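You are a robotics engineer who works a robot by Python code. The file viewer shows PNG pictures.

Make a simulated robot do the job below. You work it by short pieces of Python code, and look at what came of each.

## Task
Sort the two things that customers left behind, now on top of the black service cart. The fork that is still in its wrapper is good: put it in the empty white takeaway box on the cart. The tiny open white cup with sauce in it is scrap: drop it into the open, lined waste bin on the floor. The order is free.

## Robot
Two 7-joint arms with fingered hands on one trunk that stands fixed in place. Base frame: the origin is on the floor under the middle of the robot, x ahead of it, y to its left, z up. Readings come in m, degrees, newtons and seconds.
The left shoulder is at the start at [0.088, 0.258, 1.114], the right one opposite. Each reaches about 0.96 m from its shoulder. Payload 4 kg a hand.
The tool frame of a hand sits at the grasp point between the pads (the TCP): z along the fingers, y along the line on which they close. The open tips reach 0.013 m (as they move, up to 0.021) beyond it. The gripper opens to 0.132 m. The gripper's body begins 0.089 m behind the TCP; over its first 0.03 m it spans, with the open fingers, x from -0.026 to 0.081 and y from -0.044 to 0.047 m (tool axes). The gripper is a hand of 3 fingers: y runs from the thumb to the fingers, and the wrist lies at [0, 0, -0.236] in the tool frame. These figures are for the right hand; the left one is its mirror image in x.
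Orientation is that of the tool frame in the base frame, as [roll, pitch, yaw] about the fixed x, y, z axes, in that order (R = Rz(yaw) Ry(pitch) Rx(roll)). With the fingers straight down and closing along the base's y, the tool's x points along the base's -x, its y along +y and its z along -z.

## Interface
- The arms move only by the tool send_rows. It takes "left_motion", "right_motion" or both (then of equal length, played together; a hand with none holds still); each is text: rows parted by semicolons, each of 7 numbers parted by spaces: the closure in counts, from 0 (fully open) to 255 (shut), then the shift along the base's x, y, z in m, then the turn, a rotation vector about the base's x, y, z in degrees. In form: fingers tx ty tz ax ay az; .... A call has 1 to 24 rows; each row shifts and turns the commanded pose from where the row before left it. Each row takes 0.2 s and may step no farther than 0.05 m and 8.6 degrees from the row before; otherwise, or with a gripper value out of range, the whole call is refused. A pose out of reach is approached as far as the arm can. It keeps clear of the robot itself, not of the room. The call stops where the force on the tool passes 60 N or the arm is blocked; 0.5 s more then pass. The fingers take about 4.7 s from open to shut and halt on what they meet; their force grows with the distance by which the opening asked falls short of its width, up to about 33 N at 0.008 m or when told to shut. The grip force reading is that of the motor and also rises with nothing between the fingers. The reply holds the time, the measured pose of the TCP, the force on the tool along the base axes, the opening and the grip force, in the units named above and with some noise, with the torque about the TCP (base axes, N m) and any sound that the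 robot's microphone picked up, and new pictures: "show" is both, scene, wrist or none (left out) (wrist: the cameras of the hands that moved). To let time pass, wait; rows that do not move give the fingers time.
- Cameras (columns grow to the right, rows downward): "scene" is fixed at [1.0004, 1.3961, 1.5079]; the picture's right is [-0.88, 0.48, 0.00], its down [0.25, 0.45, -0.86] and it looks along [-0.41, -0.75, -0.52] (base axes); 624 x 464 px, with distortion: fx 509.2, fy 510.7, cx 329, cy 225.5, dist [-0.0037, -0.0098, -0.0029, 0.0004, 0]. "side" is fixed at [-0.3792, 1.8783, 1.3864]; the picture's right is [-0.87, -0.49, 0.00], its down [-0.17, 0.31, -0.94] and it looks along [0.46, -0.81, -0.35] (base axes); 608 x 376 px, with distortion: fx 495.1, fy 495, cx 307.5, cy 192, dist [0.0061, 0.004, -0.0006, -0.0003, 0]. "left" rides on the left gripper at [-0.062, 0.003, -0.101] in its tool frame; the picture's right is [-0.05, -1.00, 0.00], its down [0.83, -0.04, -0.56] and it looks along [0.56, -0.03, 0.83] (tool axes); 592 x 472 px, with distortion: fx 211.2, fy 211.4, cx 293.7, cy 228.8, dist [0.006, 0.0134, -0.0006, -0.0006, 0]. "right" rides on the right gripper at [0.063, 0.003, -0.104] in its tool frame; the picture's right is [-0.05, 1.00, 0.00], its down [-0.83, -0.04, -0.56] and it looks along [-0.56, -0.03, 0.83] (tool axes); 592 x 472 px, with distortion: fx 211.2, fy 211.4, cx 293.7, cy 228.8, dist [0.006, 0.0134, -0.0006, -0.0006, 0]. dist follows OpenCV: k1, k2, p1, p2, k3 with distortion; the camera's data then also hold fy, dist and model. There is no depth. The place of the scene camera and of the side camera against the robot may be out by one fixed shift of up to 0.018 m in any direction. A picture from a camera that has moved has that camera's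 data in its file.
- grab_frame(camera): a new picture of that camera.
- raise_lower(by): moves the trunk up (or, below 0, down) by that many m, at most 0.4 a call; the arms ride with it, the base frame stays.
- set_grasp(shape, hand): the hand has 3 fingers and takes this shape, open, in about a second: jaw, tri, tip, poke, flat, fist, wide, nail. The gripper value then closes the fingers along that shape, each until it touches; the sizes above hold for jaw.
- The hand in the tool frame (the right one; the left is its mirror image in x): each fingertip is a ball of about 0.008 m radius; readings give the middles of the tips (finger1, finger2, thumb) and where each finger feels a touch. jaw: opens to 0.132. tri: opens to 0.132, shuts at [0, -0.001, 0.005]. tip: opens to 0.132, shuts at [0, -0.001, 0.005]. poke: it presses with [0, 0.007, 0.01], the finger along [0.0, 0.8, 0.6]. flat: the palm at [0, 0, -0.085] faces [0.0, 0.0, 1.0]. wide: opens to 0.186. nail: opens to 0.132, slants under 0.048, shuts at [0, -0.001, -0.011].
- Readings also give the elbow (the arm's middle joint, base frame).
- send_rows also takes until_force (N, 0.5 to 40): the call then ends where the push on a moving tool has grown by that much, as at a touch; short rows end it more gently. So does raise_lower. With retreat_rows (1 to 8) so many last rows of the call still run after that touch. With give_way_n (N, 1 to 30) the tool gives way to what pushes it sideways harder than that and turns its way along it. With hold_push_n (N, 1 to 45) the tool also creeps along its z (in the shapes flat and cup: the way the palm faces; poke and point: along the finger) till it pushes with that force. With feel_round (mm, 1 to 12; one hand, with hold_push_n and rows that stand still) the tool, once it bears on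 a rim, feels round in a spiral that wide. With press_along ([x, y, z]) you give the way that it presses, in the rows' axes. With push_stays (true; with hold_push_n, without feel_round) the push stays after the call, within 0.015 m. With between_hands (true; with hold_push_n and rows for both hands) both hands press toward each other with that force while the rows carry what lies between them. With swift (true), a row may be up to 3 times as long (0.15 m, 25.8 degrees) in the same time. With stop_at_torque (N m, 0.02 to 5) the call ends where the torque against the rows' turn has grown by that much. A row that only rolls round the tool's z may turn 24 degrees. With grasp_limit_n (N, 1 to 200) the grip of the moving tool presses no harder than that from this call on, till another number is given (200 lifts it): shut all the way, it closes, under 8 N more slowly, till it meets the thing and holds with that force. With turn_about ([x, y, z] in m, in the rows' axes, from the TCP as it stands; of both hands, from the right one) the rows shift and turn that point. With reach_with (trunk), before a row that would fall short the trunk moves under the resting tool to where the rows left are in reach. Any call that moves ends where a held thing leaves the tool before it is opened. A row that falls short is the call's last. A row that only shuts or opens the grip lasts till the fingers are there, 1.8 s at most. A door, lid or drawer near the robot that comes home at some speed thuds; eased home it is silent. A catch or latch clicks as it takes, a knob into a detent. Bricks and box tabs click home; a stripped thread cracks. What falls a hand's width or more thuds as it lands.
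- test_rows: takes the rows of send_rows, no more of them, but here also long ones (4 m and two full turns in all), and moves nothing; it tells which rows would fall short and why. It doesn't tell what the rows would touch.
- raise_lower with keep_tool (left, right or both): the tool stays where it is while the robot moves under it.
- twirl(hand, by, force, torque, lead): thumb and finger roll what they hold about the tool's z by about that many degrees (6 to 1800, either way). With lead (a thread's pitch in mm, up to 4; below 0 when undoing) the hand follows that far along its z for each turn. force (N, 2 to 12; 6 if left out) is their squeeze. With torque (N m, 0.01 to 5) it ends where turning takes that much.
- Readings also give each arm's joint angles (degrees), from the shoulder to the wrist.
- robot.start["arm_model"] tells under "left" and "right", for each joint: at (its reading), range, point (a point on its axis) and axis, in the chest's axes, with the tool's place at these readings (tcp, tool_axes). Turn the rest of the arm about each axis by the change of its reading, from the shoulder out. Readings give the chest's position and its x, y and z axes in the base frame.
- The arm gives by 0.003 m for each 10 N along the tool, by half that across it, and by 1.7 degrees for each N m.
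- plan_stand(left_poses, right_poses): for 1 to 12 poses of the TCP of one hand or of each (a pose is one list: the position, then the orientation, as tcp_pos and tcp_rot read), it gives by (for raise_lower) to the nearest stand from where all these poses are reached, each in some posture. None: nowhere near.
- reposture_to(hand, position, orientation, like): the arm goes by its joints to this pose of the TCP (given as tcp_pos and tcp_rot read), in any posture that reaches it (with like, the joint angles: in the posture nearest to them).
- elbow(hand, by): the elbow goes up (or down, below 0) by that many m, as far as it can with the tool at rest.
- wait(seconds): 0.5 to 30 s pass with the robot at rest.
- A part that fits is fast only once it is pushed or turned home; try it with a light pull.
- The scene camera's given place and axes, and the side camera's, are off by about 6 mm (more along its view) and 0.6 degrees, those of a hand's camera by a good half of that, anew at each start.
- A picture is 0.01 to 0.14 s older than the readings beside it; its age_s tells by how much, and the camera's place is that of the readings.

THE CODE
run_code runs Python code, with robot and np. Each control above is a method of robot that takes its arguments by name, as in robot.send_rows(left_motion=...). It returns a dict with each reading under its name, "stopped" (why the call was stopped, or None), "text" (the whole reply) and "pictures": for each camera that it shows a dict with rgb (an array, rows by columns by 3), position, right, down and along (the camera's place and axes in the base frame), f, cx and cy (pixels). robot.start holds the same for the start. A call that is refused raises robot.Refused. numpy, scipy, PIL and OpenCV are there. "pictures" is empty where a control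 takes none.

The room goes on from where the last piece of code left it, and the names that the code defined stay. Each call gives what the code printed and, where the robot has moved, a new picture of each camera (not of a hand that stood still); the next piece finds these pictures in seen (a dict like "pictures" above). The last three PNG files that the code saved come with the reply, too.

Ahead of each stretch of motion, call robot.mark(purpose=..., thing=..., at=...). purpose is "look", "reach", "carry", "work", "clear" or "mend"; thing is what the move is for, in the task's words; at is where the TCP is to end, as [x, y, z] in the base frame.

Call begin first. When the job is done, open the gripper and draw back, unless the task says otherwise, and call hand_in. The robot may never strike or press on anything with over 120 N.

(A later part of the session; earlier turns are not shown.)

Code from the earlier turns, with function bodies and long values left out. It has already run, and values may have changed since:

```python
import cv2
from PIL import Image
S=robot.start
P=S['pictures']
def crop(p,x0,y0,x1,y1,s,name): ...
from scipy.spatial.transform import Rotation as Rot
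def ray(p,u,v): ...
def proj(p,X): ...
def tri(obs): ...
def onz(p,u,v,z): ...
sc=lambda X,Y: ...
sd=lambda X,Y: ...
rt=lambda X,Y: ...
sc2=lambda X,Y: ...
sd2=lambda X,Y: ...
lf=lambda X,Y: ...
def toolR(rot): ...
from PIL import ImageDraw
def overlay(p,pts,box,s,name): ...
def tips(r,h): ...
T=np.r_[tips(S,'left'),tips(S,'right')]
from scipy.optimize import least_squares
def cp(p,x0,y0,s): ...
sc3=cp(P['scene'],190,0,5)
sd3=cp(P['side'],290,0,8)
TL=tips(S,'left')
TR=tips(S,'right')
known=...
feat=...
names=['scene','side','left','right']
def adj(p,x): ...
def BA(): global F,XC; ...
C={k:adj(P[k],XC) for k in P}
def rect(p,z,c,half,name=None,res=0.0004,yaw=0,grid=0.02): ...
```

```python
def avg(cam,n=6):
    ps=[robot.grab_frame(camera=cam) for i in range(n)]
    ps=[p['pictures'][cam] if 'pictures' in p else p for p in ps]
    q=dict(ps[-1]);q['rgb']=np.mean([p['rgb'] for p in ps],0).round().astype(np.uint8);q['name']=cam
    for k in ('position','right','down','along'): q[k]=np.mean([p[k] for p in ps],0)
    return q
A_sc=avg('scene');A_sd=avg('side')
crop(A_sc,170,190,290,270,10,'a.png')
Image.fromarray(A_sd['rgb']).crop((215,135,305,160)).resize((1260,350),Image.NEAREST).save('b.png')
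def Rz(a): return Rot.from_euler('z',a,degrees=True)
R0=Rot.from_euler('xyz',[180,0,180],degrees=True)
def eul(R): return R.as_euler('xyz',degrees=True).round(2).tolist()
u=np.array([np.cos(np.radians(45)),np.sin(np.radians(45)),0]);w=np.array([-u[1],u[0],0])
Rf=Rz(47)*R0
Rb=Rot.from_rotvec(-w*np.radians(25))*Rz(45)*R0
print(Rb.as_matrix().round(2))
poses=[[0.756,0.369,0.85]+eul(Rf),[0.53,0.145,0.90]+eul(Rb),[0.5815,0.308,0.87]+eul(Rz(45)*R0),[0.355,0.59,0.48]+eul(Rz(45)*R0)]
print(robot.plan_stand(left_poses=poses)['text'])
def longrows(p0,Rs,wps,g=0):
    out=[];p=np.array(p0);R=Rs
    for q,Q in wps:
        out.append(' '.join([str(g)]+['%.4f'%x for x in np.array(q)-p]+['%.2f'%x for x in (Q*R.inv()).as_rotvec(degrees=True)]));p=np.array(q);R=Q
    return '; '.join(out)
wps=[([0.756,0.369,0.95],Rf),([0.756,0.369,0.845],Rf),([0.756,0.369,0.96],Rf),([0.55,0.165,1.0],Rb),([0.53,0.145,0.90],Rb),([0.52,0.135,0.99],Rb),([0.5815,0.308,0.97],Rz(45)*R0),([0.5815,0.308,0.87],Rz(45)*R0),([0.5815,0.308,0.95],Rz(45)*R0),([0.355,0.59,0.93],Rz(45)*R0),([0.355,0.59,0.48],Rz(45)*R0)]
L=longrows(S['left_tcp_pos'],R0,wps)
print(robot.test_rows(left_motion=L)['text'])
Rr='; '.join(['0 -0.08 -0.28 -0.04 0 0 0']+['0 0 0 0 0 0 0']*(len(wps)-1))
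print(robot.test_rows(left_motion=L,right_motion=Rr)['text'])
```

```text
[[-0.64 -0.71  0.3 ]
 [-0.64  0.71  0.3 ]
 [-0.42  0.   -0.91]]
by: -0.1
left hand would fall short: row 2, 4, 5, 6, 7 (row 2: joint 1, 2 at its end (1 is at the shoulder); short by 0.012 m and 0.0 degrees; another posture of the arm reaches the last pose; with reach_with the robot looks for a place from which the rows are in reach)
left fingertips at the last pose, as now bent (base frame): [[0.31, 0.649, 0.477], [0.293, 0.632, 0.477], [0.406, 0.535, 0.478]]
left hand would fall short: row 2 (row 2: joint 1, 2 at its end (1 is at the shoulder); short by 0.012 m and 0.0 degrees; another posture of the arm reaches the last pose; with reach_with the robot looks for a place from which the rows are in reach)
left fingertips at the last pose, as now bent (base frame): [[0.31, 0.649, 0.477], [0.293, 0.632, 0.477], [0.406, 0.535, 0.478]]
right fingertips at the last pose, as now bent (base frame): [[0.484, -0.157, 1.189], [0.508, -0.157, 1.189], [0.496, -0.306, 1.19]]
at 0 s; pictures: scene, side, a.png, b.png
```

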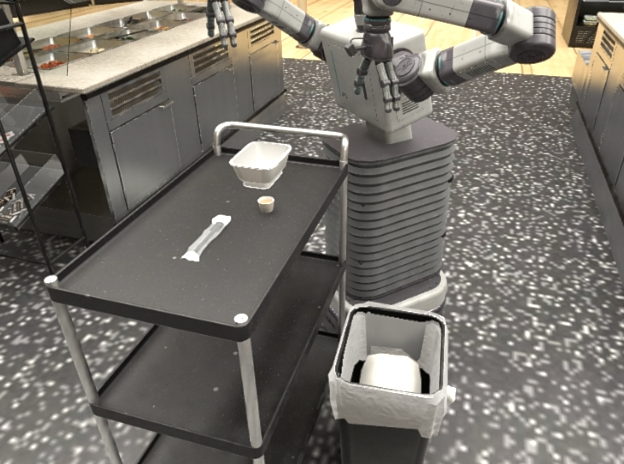

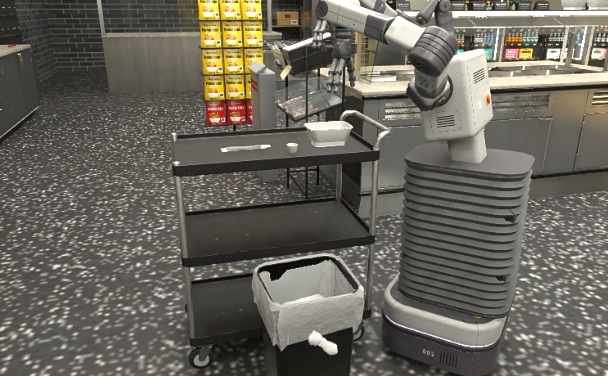

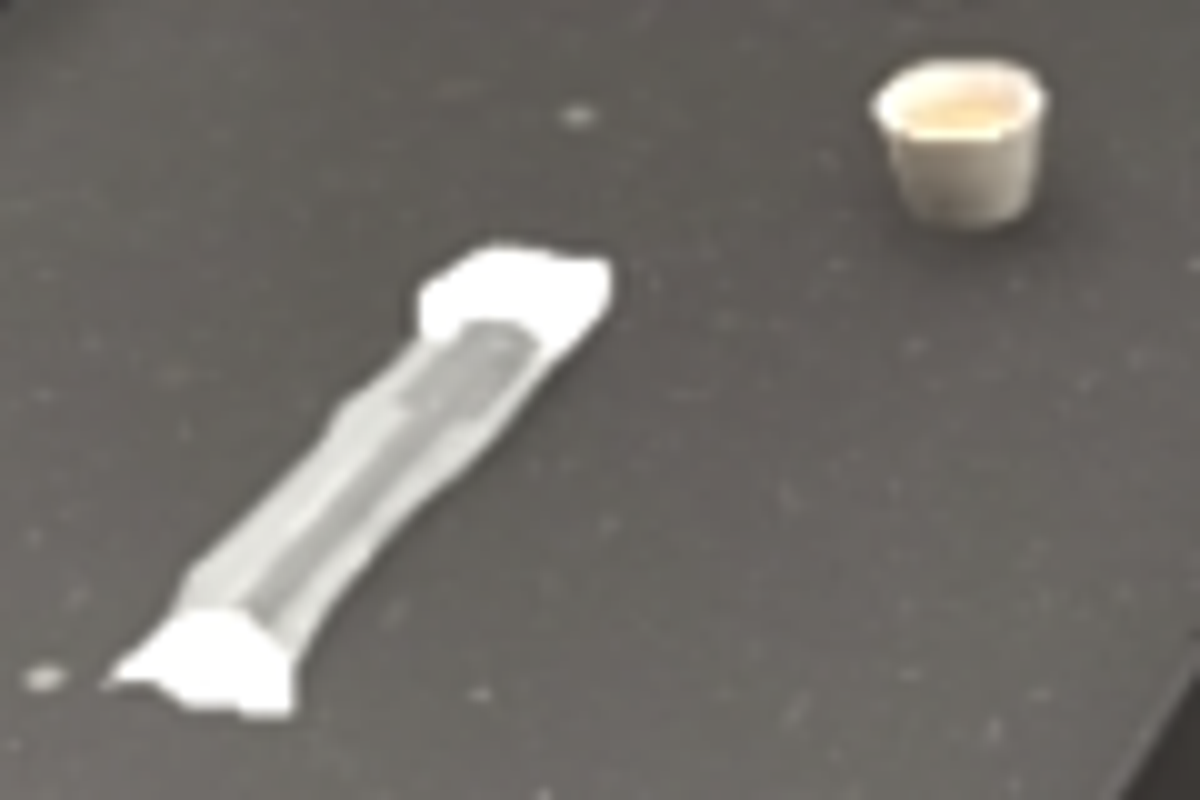

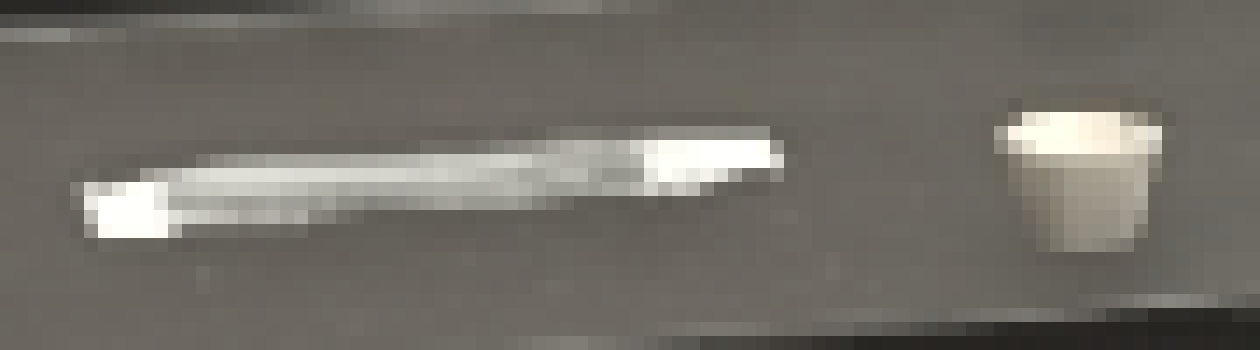

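```python
for p in poses+[[0.756,0.369,0.835]+eul(Rf),[0.756,0.369,0.96]+eul(Rf)]:
    print(p,robot.plan_stand(left_poses=[p])['text'])
for tilt in (0,3,6,10):
    Rt=Rot.from_rotvec(-w*np.radians(tilt))*Rf
    wps=[([0.6,0.38,1.05],Rt),([0.756,0.369,0.95],Rt),([0.756,0.369,0.89],Rt),([0.756,0.369,0.86],Rt),([0.756,0.369,0.845],Rt),([0.756,0.369,0.835],Rt)]
    print(tilt,robot.test_rows(left_motion=longrows(S['left_tcp_pos'],R0,wps))['text'].split('\n')[0])
M=S['arm_model']['left'];pt=np.array(M['point'])
print(np.linalg.norm(pt[3]-pt[1]),np.linalg.norm(pt[5]-pt[3]))
CA=np.array(S['chest axes']);print(np.array(S['chest position'])+pt@CA)
print('handle',tri([(C['scene'],343,137),(C['side'],389,131),(C['left'],452,198)]),tri([(C['scene'],226,124),(C['side'],351,112),(C['right'],185,95)]))
print('post',tri([(C['scene'],344,163),(C['side'],376,148),(C['left'],416,170)]),tri([(C['scene'],217,147),(C['right'],220,129)]))
```

```text
[0.756, 0.369, 0.85, -180.0, 0.0, -133.0] by: -0.1
[0.53, 0.145, 0.9, 180.0, 25.0, -135.0] by: 0.0
[0.5815, 0.308, 0.87, -180.0, 0.0, -135.0] by: 0.0
[0.355, 0.59, 0.48, -180.0, 0.0, -135.0] by: 0.0
[0.756, 0.369, 0.835, -180.0, 0.0, -133.0] by: -0.1
[0.756, 0.369, 0.96, -180.0, 0.0, -133.0] by: -0.1
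0 left hand would fall short: row 5, 6 (row 5: joint 1, 2 at its end (1 is at the shoulder); short by 0.008 m and 0.0 degrees; another posture of the arm reaches the last pose; with reach_with the robot looks for a place from which the rows are in reach)
3 every row is in reach
6 every row is in reach
10 every row is in reach
0.34110883893561006 0.37503718482305193
[[ 0.08814726  0.18459032  1.11369801]
 [ 0.08808335  0.25809075  1.11376913]
 [ 0.05121457  0.34386643  1.15461227]
 [-0.00792613  0.54817923  1.26538409]
 [ 0.10581876  0.53849424  1.31192443]
 [ 0.32104935  0.40225277  1.37088082]
 [ 0.32117834  0.40224198  1.31585054]]
handle (array([0.2542, 0.1483, 0.9299]), [0.0035, 0.0044, 0.0043]) (array([ 0.5277, -0.1228,  0.9304]), [0.0049, 0.0055, 0.0084])
post (array([0.2804, 0.1934, 0.8719]), [0.0037, 0.0025, 0.0022]) (array([ 0.5779, -0.0985,  0.8731]), [0.0006, 0.0006])
at 0 s; pictures: scene, side
```

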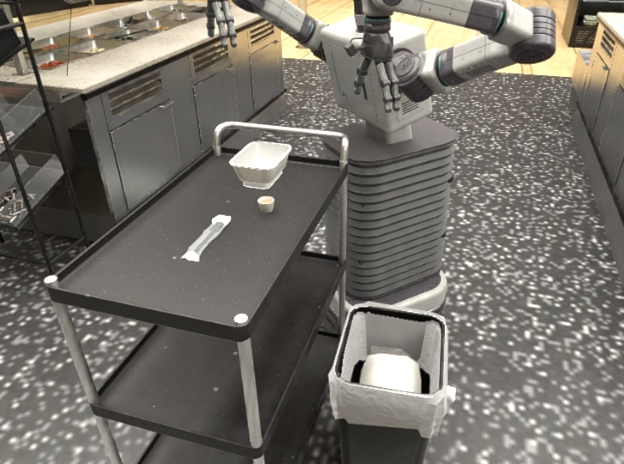

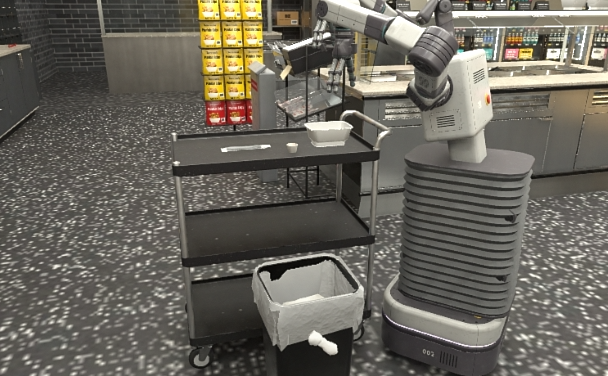

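```python
print('counter foot',onz(C['scene'],283,118,0),onz(C['scene'],115,228,0),'rack',onz(C['scene'],45,275,0),onz(C['side'],290,192,0))
from scipy.spatial.transform import Slerp
from scipy.special import comb
last=S
def pose(h='left',r=None):
    r=r or last
    return np.array(r[h+'_tcp_pos'],float),Rot.from_euler('xyz',r[h+'_tcp_rot'],degrees=True)
def prof(n,a=0.25,b=0.3):
    t=(np.arange(400)+.5)/400
    v=np.minimum(1,np.minimum(t/a if a else 9,(1-t)/b if b else 9));s=np.r_[0,np.cumsum(v)]/v.sum()
    return np.interp(np.linspace(0,1,n+1),np.linspace(0,1,401),s)
def bez(ctrl,s):
    ctrl=np.array(ctrl,float);m=len(ctrl)-1;t=np.linspace(0,1,400)[:,None]
    B=sum(comb(m,i)*t**i*(1-t)**(m-i)*ctrl[i] for i in range(m+1))
    d=np.r_[0,np.cumsum(np.linalg.norm(np.diff(B,axis=0),axis=1))]+np.linspace(0,1e-9,400)
    return np.c_[[np.interp(s*d[-1],d,B[:,k]) for k in range(3)]].T
def torows(ps,Rs,gs):
    out=[]
    for i in range(1,len(ps)):
        d=ps[i]-ps[i-1];a=(Rs[i]*Rs[i-1].inv()).as_rotvec(degrees=True)
        assert np.linalg.norm(d)<=0.05 and np.linalg.norm(a)<=8.6,(i,d,a)
        out.append('%d %.5f %.5f %.5f %.3f %.3f %.3f'%(round(gs[i]),*d,*a))
    return '; '.join(out)
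def path(h,ctrl,R1,g0,g1,n,a=.25,b=.3,rspan=(0,1)):
    p,R=pose(h);s=prof(n,a,b)
    ps=bez([p]+list(ctrl),s)
    Rs=Slerp([0,1],Rot.concatenate([R,R1]))(np.clip((s-rspan[0])/(rspan[1]-rspan[0]),0,1))
    return torows(ps,Rs,np.linspace(g0,g1,n+1)),ps,Rs
def show(r,h='left'):
    print('stopped',r['stopped'])
    for l in r['text'].split('\n'):
        if not l.startswith('right' if h=='left' else 'left'): print(l)
uf=np.array([np.cos(np.radians(47)),np.sin(np.radians(47)),0]);wf=np.array([-uf[1],uf[0],0])
Rg=Rot.from_rotvec(-wf*np.radians(5))*Rf
hov=np.array([0.753,0.366,0.915])
Lm,ps,Rs=path('left',[[0.68,0.372,1.06],hov],Rg,0,150,15)
Rm,_,_=path('right',[pose('right')[0]+[-0.04,-0.22,-0.02]],pose('right')[1],0,0,15)
print(robot.test_rows(left_motion=Lm,right_motion=Rm)['text'])
```

```text
counter foot [-0.7163 -2.5397  0.    ] [ 0.8741 -1.3287  0.    ] rack [ 1.2512 -1.0315  0.    ] [ 1.5286 -1.2077  0.    ]
every row is in reach
left fingertips at the last pose, as now bent (base frame): [[0.705, 0.424, 0.913], [0.689, 0.406, 0.911], [0.806, 0.313, 0.913]]
right fingertips at the last pose, as now bent (base frame): [[0.524, -0.097, 1.209], [0.548, -0.097, 1.209], [0.536, -0.246, 1.211]]
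at 0 s; pictures: scene, side
```

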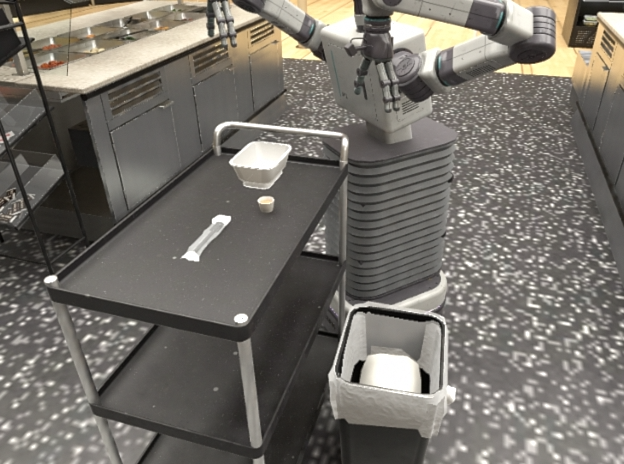

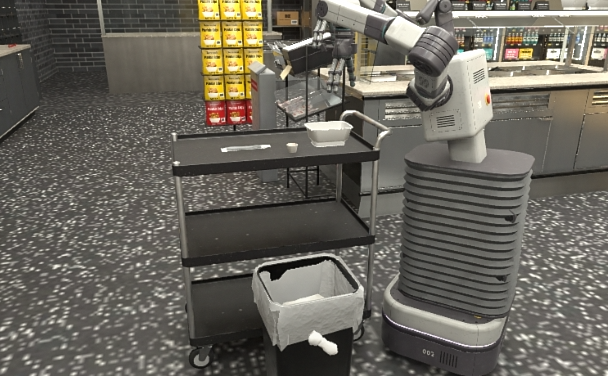

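```python
robot.mark(purpose='reach',thing='the fork in its wrapper',at=[0.756,0.369,0.85])
last=robot.set_grasp(shape='nail',hand='left');print(last['left_fingertips'],last['left_width'])
last=robot.send_rows(left_motion=Lm,right_motion=Rm);print(last['text'])
H1=avg('left',4)
crop(H1,0,0,592,472,2,'a.png')
```

```text
[[-0.0121, 0.0741, 0.0052], [0.0118, 0.0741, 0.0045], [0.0001, -0.0753, 0.0046]] 0.132
clock: 5.1
left_tcp_pos: [0.7517, 0.3654, 0.9164]
left_tcp_rot: [-179.9, 5.1, -132.8]
left_wrist_force: [-0.6, -0.4, -0.2]
left_torque: [0.01, 0.01, -0.03]
left_width: 0.0544
left_grip_force: 0.0
left_shape: nail
left_fingertips: [[-0.0116, 0.0354, -0.0065], [0.0123, 0.0354, -0.0074], [0.0003, -0.036, -0.0086]]
left_joint angles: [-54.5, 145.6, 48.5, 50.4, -61.9, 77.7, -35.4]
left_elbow: [0.3673, 0.432, 1.2043]
right_tcp_pos: [0.5362, -0.1697, 1.2152]
right_tcp_rot: [-179.9, 0.0, 179.9]
right_wrist_force: [-0.2, 0.3, -0.2]
right_torque: [-0.01, 0.01, 0.0]
right_width: 0.1319
right_grip_force: 0.1
right_shape: jaw
right_fingertips: [[0.0121, 0.0736, 0.0057], [-0.0115, 0.0743, 0.0051], [0.0, -0.0755, 0.004]]
right_joint angles: [144.7, 38.0, -89.1, 96.0, 126.5, -111.0, -24.7]
right_elbow: [0.3042, -0.4397, 1.304]
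left joints allow a turn about the tool's z of: [130.0, -200.0]
right joints allow a turn about the tool's z of: [210.0, -150.0]
trunk travel left (down, up): [-0.156, 0.305]
chest position: [0.0547, 0.0008, 1.1216]
chest axes: [[0.9706, -0.0001, -0.2409], [0.0, 1.0, -0.0004], [0.2409, 0.0004, 0.9706]]
at 5 s; pictures: scene, right, left, side, a.png
```

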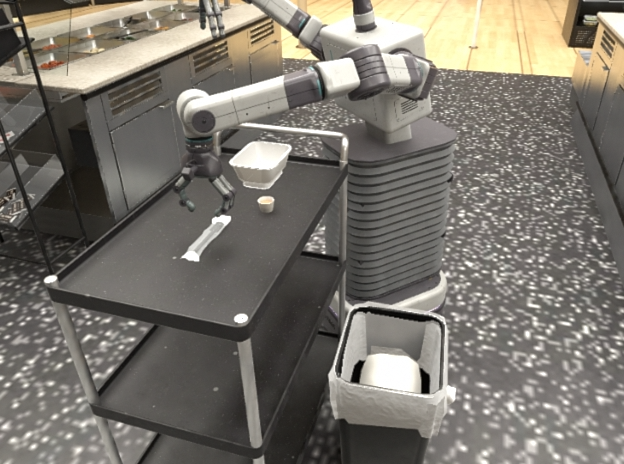

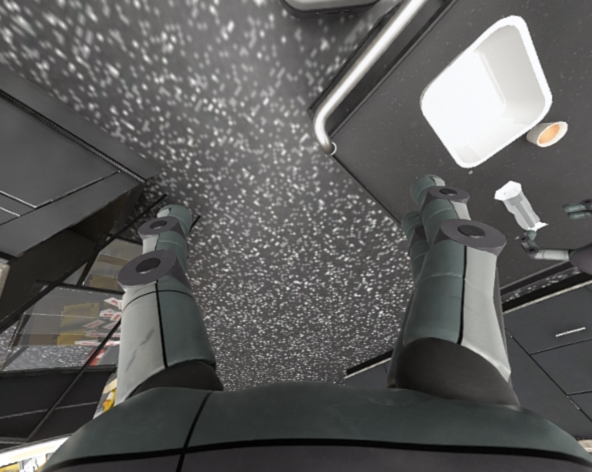

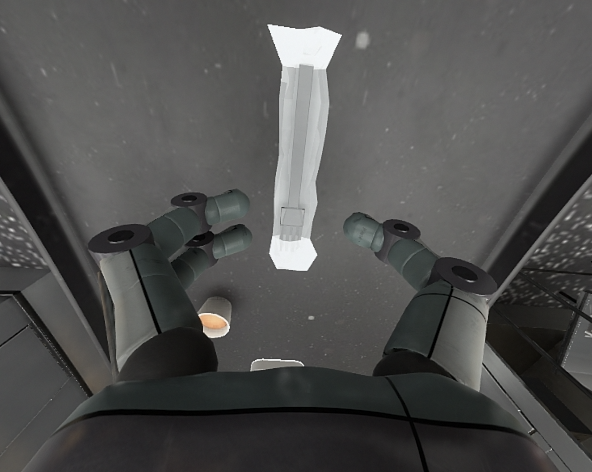

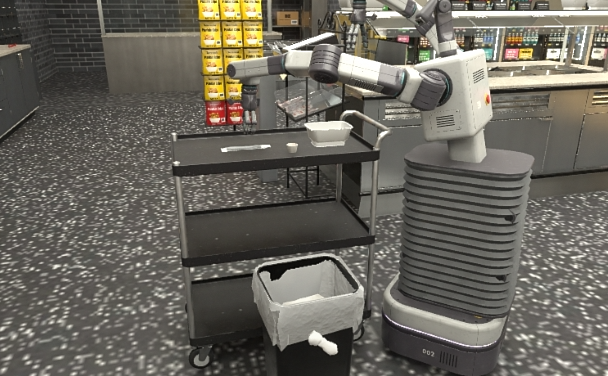

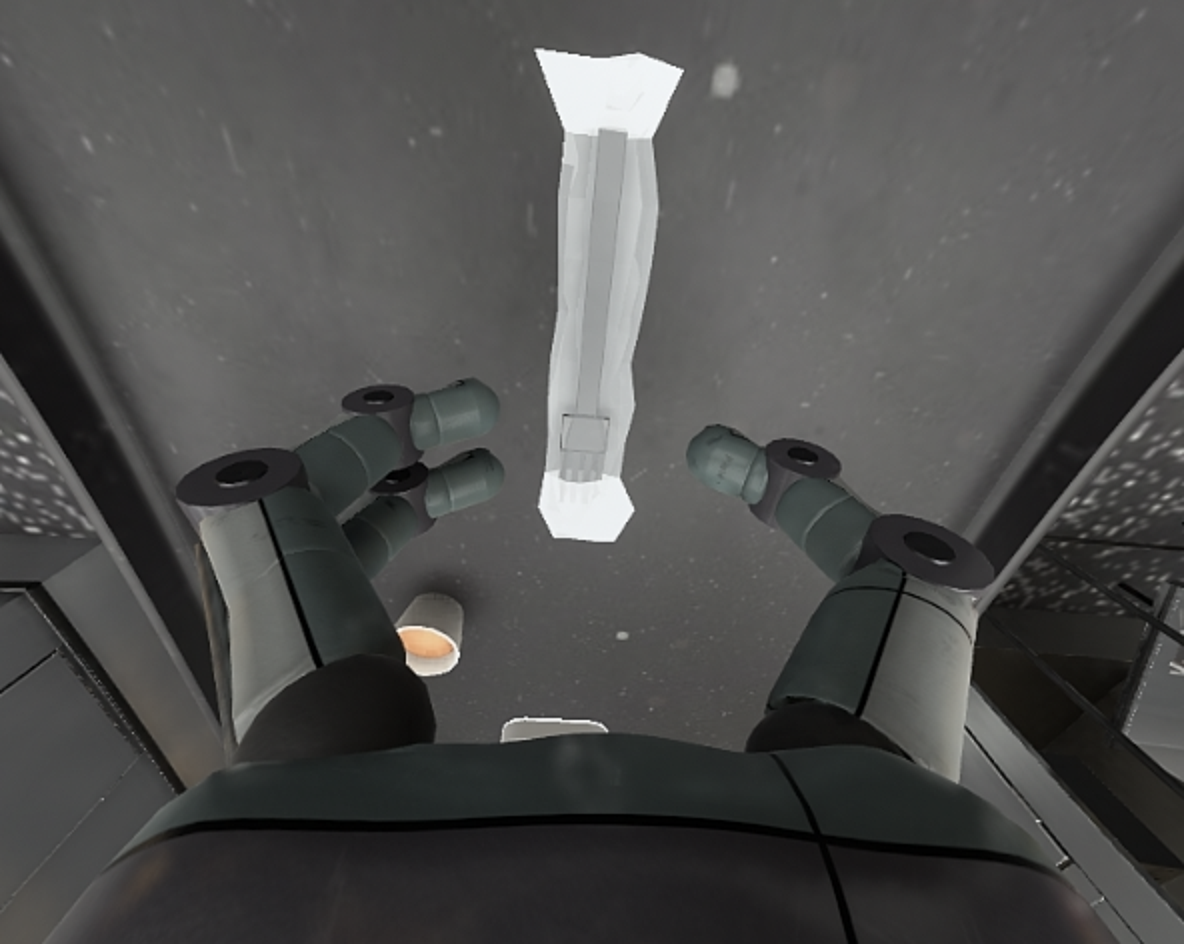

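```python
h1=cp(H1,0,0,2);sc4=cp(A_sc,170,190,10)
R2=dict(seen['right']);R2['name']='right'
S2=avg('scene',3);D2=avg('side',3)
feat['speck']=([sc4(578,116),rt(505,785),h1(622,636),(R2,470.5,172)],.4)
feat['speck2']=([sc4(43,678),h1(724,80)],.4)
feat['speck3']=([sc4(481,693),h1(436,132)],.4)
feat['cup']=([sc4(960,99),sd(553,266),rt(797,594),h1(426,650)],.6)
feat['c1']=([sc4(294,716),h1(535,48)],.8)
feat['c2']=([sc4(104,683),h1(684,70)],.8)
feat['c3']=([sc4(609,262),h1(553,538)],.8)
feat['c4']=([sc4(492,246),h1(616,541)],.8)
feat['c5']=([sc4(421,292),h1(634,510)],.8)
BA()
C={k:adj(P[k],XC) for k in P}
Image.fromarray(np.hstack([rect(adj(p,XC),0.853,(0.756,0.368),0.12,yaw=47,grid=0.01) for p in (H1,A_sc)])).save('a.png')
T=tips(last,'left');print(T)
overlay(adj(H1,XC),T,(180,140,420,290),5,'b.png')
overlay(adj(S2,XC),T,(160,160,260,270),8,'c.png')
```

```text
cost 18.335327730260275 159
[-0.0023  0.0056 -0.0075  0.0016  0.0021  0.0014 -0.0001  0.0046  0.0025
 -0.0003 -0.001   0.0019 -0.0033  0.0022 -0.0049  0.0003  0.0018 -0.0071
 -0.0022 -0.0016 -0.0017 -0.0038  0.0007  0.0014 -0.0017 -0.0026 -0.0022]
cup [0.5813 0.306  0.8732]
speck [0.6541 0.2148 0.8457]
my [0.3615 0.408  0.4954]
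mx [0.1692 0.5674 0.4964]
py [0.3524 0.7784 0.4959]
px [0.5371 0.6142 0.4914]
cupb [0.5804 0.3075 0.8468]
f1 [0.6906 0.2962 0.8534]
f2 [0.82   0.4388 0.849 ]
b1 [0.6174 0.1439 0.9211]
b2 [0.5292 0.2297 0.919 ]
b3 [0.4999 0.0313 0.9218]
b4 [0.4165 0.1159 0.9228]
post [0.7967 0.7085 0.8753]
speck2 [0.8476 0.41   0.8452]
speck3 [0.7635 0.4626 0.8454]
c1 [0.8043 0.4552 0.8482]
c2 [0.838  0.4206 0.8475]
c3 [0.6785 0.3081 0.8539]
c4 [0.7019 0.2837 0.8523]
c5 [0.7215 0.2927 0.8505]
[[0.73317914 0.39751754 0.92384389]
 [0.71694927 0.37999318 0.92261575]
 [0.77737698 0.34016607 0.92500185]]
at 5 s; pictures: a.png, b.png, c.png
```

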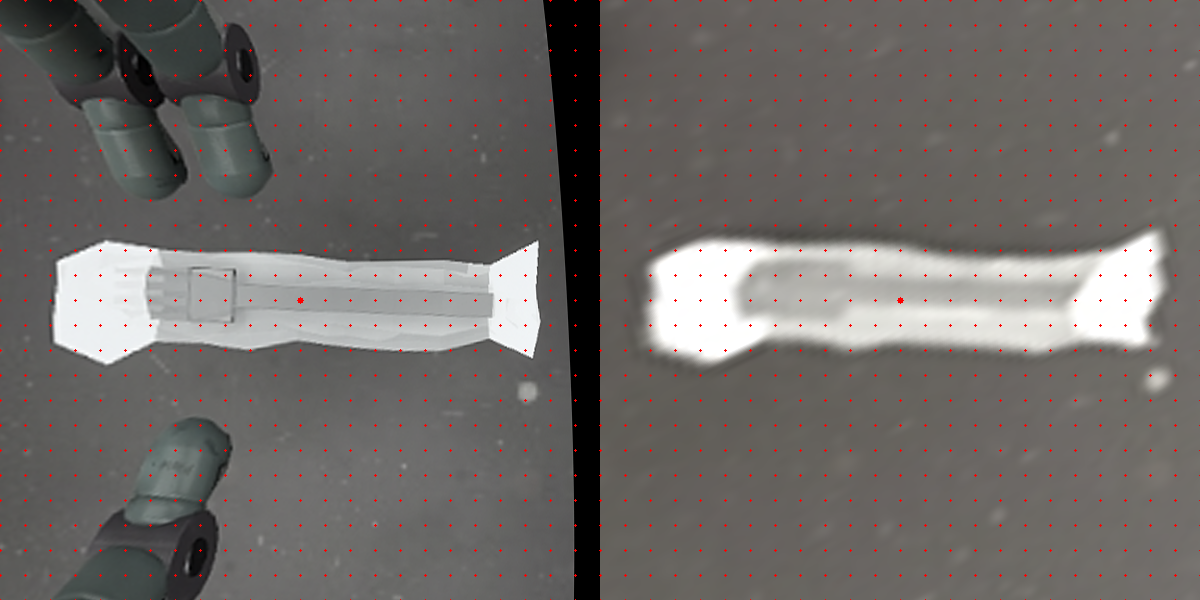

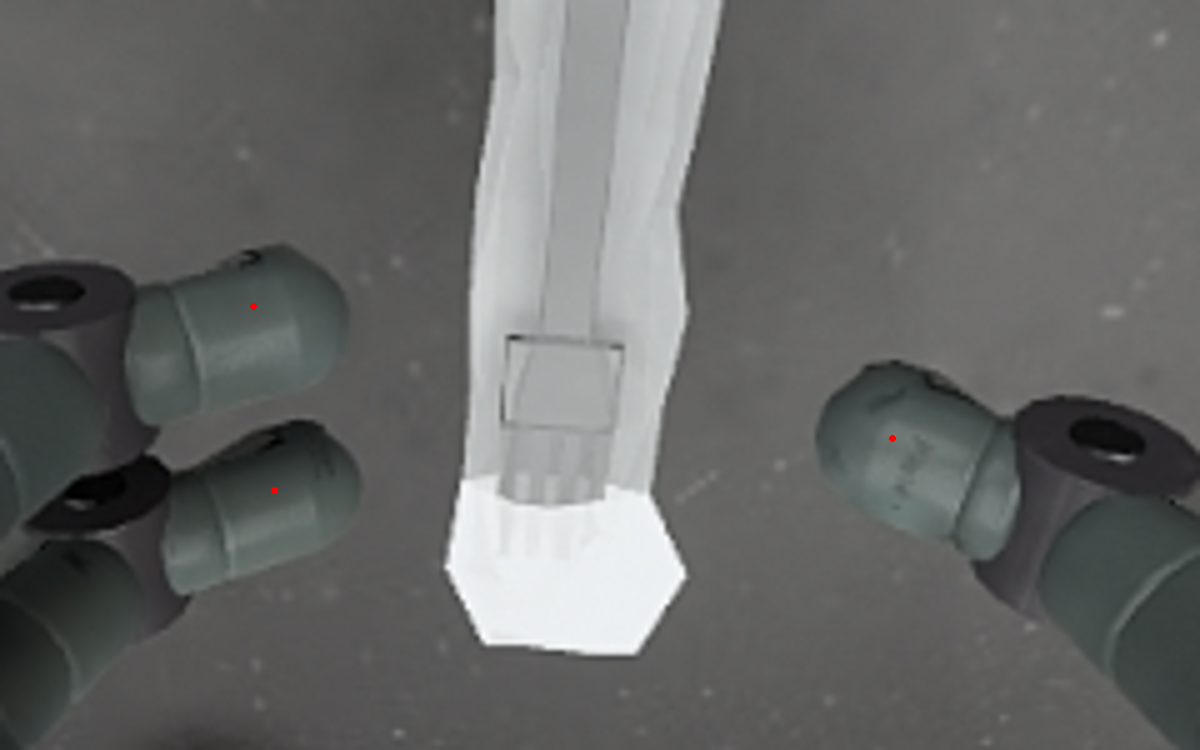

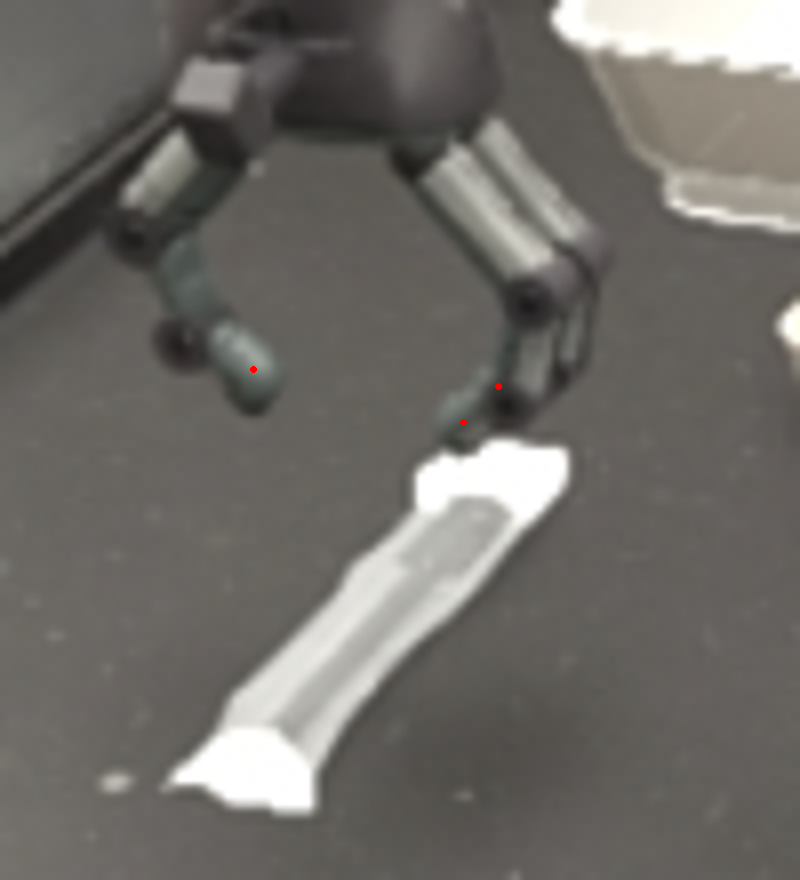

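```python
h1a=cp(adj(H1,XC),0,0,2);s2a=cp(adj(S2,XC),160,160,8)
p,R=pose()
for n,o in dict(tD=[h1a(800,455),s2a(180,345)],tP=[h1a(928,547),s2a(135,232)],fD=[h1a(378,397),s2a(510,405)],fP=[h1a(241,472),s2a(530,298)]).items():
    X,e=tri(o);print(n,R.inv().apply(X-p).round(4),e)
uf=np.array([np.cos(np.radians(45.5)),np.sin(np.radians(45.5)),0]);wf=np.array([-uf[1],uf[0],0])
for off in (0,0.008,0.016):
  for tilt in (4,5,6):
    Rg=Rot.from_rotvec(-wf*np.radians(tilt))*Rz(45.5)*R0
    G=np.array([0.756,0.368,0.855])+uf*off
    print(off,tilt,robot.test_rows(left_motion=longrows(p,R,[(G+[0,0,.03],Rg),(G,Rg),(G-[0,0,.01],Rg),(G-[0,0,.02],Rg),(G-[0,0,.03],Rg)],164))['text'].split('\n')[0][:130])
```

```text
tD [-0.0059 -0.0548 -0.0164] [0.0003, 0.0003]
tP [-0.0082 -0.0638 -0.0512] [0.0002, 0.0002]
fD [-0.0167  0.0525 -0.0163] [0.0003, 0.0003]
fP [-0.0178  0.0615 -0.0501] [0.0007, 0.0007]
0 4 every row is in reach
0 5 every row is in reach
0 6 every row is in reach
0.008 4 left hand would fall short: row 5 (row 5: joint 1, 2 at its end (1 is at the shoulder); short by 0.011 m and 0.0 degrees; another 
0.008 5 every row is in reach
0.008 6 every row is in reach
0.016 4 left hand would fall short: row 3 (row 3: joint 1, 2 at its end (1 is at the shoulder); short by 0.011 m and 0.0 degrees; another 
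0.016 5 left hand would fall short: row 4 (row 4: joint 1, 2 at its end (1 is at the shoulder); short by 0.01 m and 0.0 degrees; another p
0.016 6 left hand would fall short: row 5 (row 5: joint 1, 2 at its end (1 is at the shoulder); short by 0.011 m and 0.0 degrees; another
at 5 s; pictures: scene, side
```

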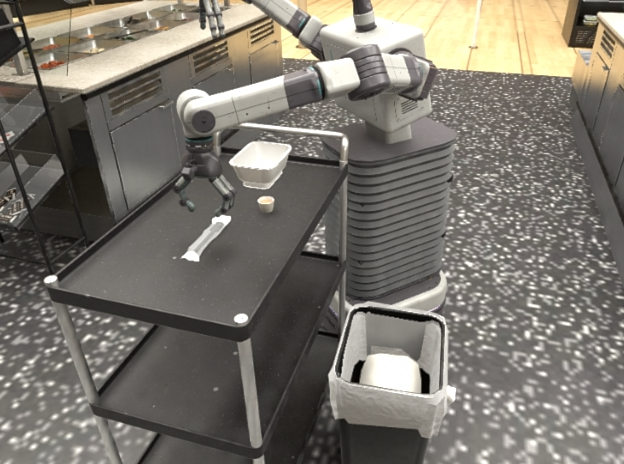

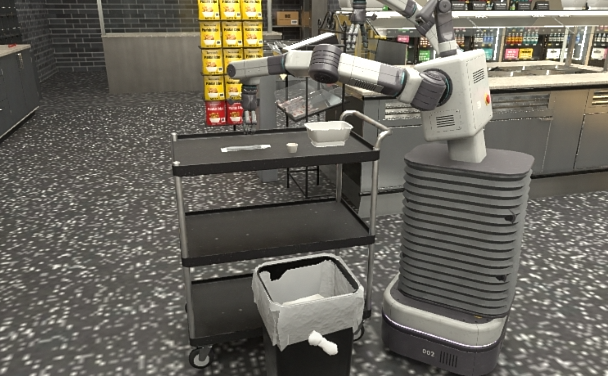

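```python
Rg=Rot.from_rotvec(uf*np.radians(0.7))*Rot.from_rotvec(-wf*np.radians(4))*Rz(45.5)*R0
G=np.array([0.756,0.368,0.854])+uf*0.002+wf*0.0005
robot.mark(purpose='reach',thing='the fork in its wrapper',at=[float(G[0]),float(G[1]),0.846])
Lm,_,_=path('left',[G+[0,0,0.025],G],Rg,156,165,5,a=.2,b=.6)
last=robot.send_rows(left_motion=Lm);print(last['left_tcp_pos'],last['left_wrist_force'],last['left_width'],last['left_fingertips'],last['stopped'])
last=robot.send_rows(left_motion='; '.join(['165 0 0 0 0 0 0']*5),hold_push_n=3);show(last)
H2=avg('left',3);S3=avg('scene',3)
crop(H2,150,60,450,330,4,'a.png');crop(S3,160,180,260,280,8,'b.png')
```

```text
[0.757, 0.3702, 0.854] [0.2, -0.2, 0.8] 0.0474 [[-0.0118, 0.0309, -0.011], [0.0115, 0.0307, -0.0113], [-0.0003, -0.0333, -0.0125]] None
stopped None
clock: 7.9
left_tcp_pos: [0.7564, 0.369, 0.8484]
left_tcp_rot: [179.2, 3.8, -134.7]
left_wrist_force: [-1.4, 0.0, 0.5]
left_mean force: [0.13, 0.02, 0.11]
left_torque: [0.0, 0.02, -0.01]
left_width: 0.0474
left_grip_force: 0.0
left_shape: nail
left_fingertips: [[-0.0118, 0.0309, -0.011], [0.0115, 0.0307, -0.0113], [-0.0003, -0.0333, -0.0125]]
left_touch: [-, [0.0166, 0.0269, -0.0018], -]
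left_joint angles: [-63.6, 146.2, 53.4, 45.9, -65.0, 75.1, -38.5]
left_elbow: [0.3788, 0.4259, 1.1591]
left joints allow a turn about the tool's z of: [130.0, -210.0]
trunk travel left (down, up): [-0.156, 0.305]
chest position: [0.055, 0.0009, 1.1214]
chest axes: [[0.9704, -0.0001, -0.2414], [0.0, 1.0, -0.0005], [0.2414, 0.0005, 0.9704]]
at 8 s; pictures: scene, left, side, a.png, b.png
```

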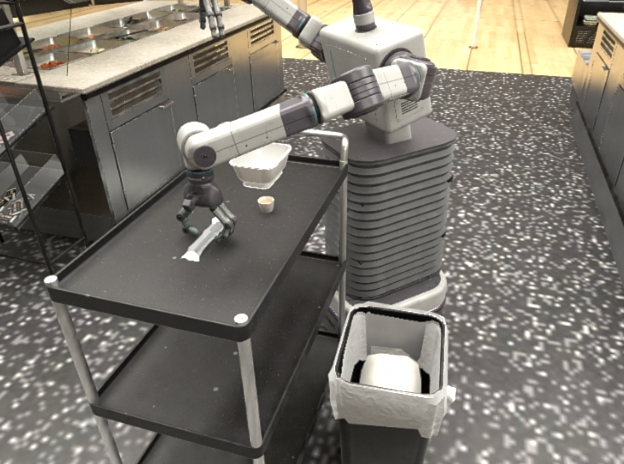

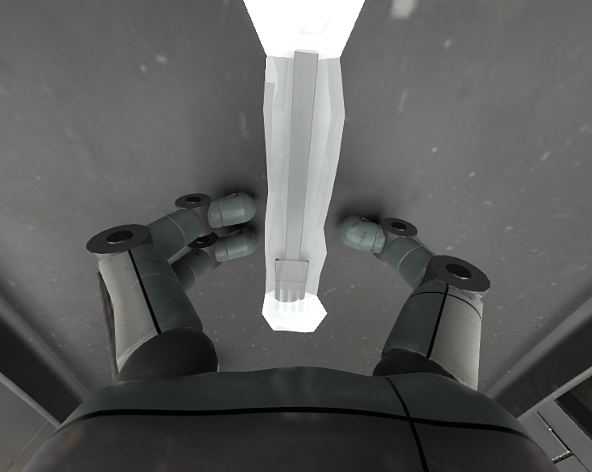

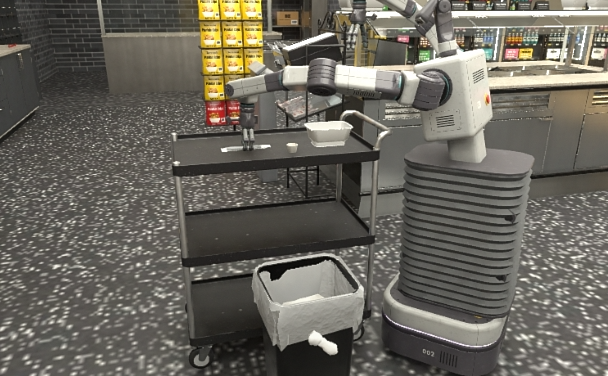

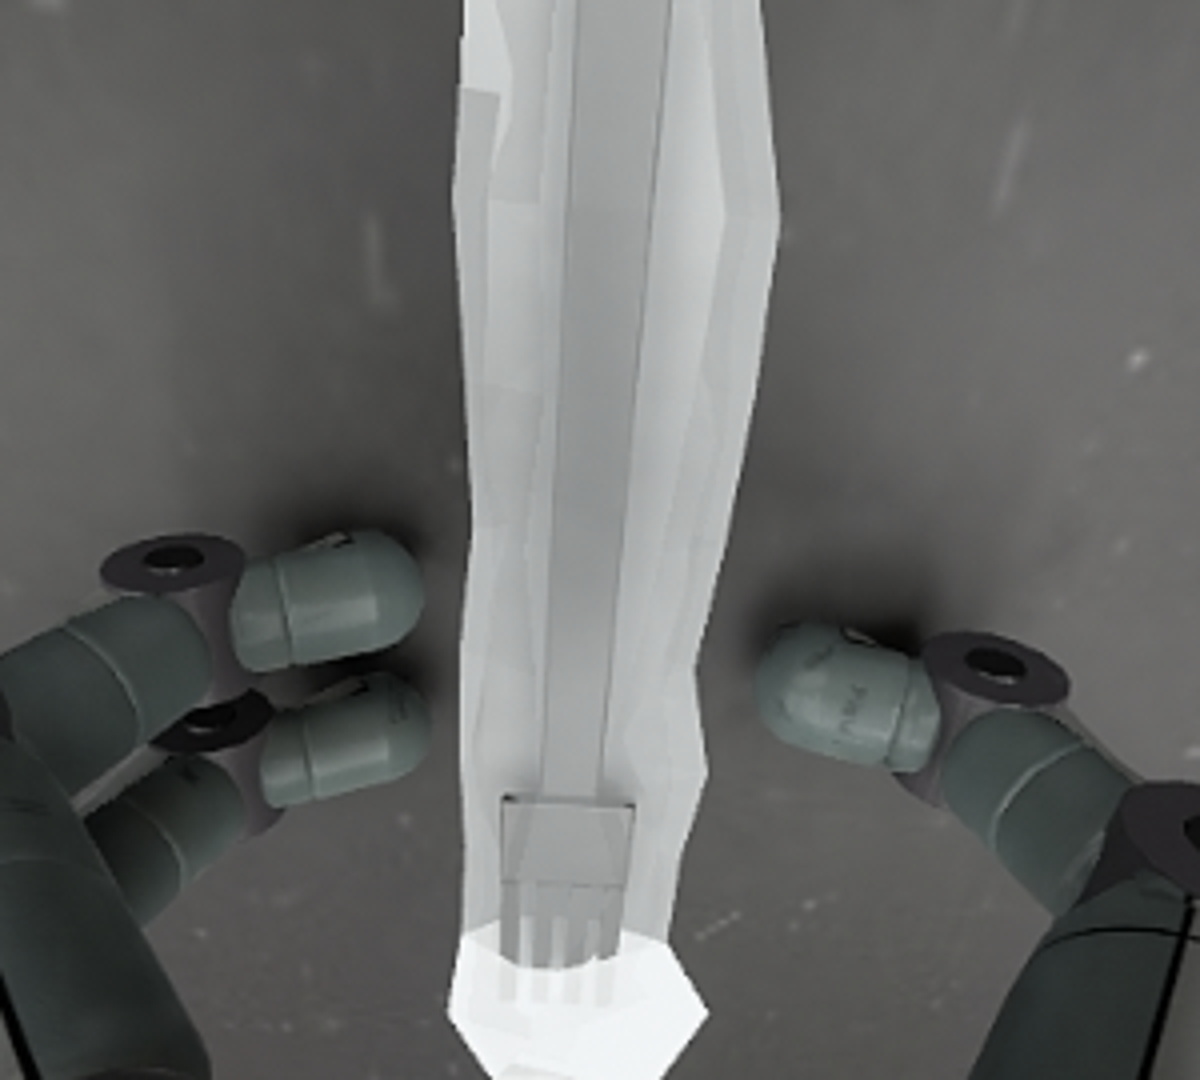

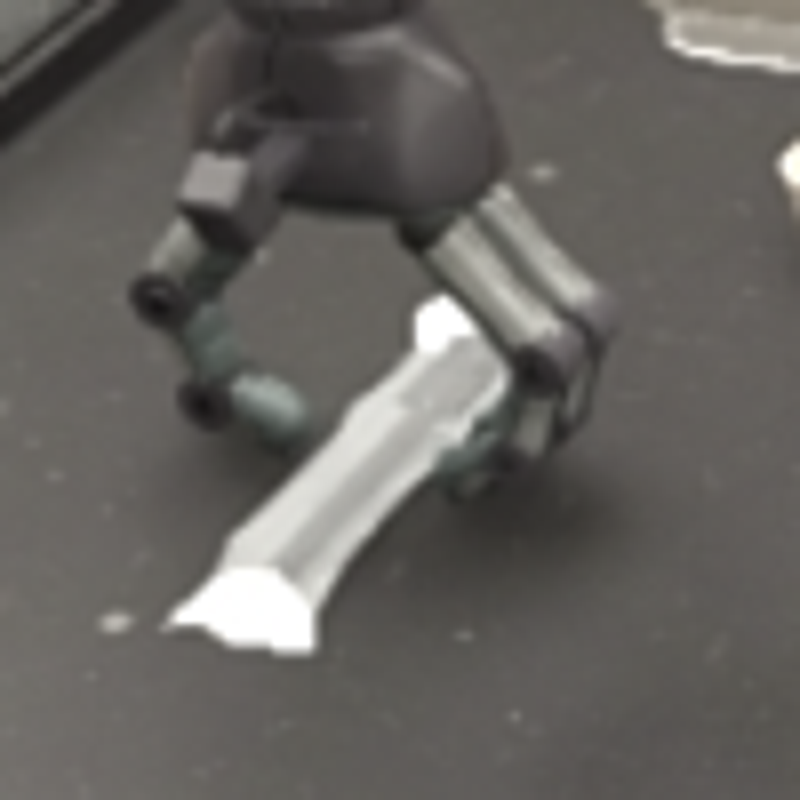

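```python
last=robot.send_rows(left_motion='; '.join(['165 0 0 0 0 0 0']*3),hold_push_n=3);print(last['left_tcp_pos'],last.get('left_mean force'),last.get('left_touch'))
last=robot.send_rows(left_motion='; '.join(['255 0 0 0 0 0 0']*3),hold_push_n=3,grasp_limit_n=5);show(last)
H3=avg('left',3);S3=avg('scene',3)
crop(H3,150,60,450,330,4,'a.png');crop(S3,160,180,260,280,8,'b.png')
```

```text
[0.7572, 0.3693, 0.8474] [0.25, 0.35, 1.9] [None, [0.0159, 0.0271, -0.0032], [0.0049, -0.0269, -0.0031]]
stopped None
clock: 10.5
left_tcp_pos: [0.7557, 0.3701, 0.8471]
left_tcp_rot: [179.2, 3.9, -134.8]
left_wrist_force: [0.2, -0.5, 2.5]
left_mean force: [-0.14, 0.09, 2.35]
left_torque: [-0.03, 0.02, -0.03]
left_width: 0.0257
left_grip_force: 4.7
left_shape: nail
left_fingertips: [[-0.0124, 0.0194, -0.011], [0.0122, 0.0204, -0.0114], [0.0, -0.0236, -0.0123]]
left_touch: [[-0.0106, 0.0134, -0.0108], [0.0126, 0.0145, -0.0093], [0.0001, -0.0171, -0.0109]]
left_joint angles: [-63.7, 146.1, 53.3, 46.0, -65.0, 75.0, -38.5]
left_elbow: [0.3782, 0.4283, 1.1608]
left joints allow a turn about the tool's z of: [130.0, -210.0]
trunk travel left (down, up): [-0.156, 0.305]
chest position: [0.0547, 0.0008, 1.1214]
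chest axes: [[0.9705, -0.0001, -0.2412], [0.0, 1.0, -0.0004], [0.2412, 0.0004, 0.9705]]
at 11 s; pictures: scene, left, side, a.png, b.png
```

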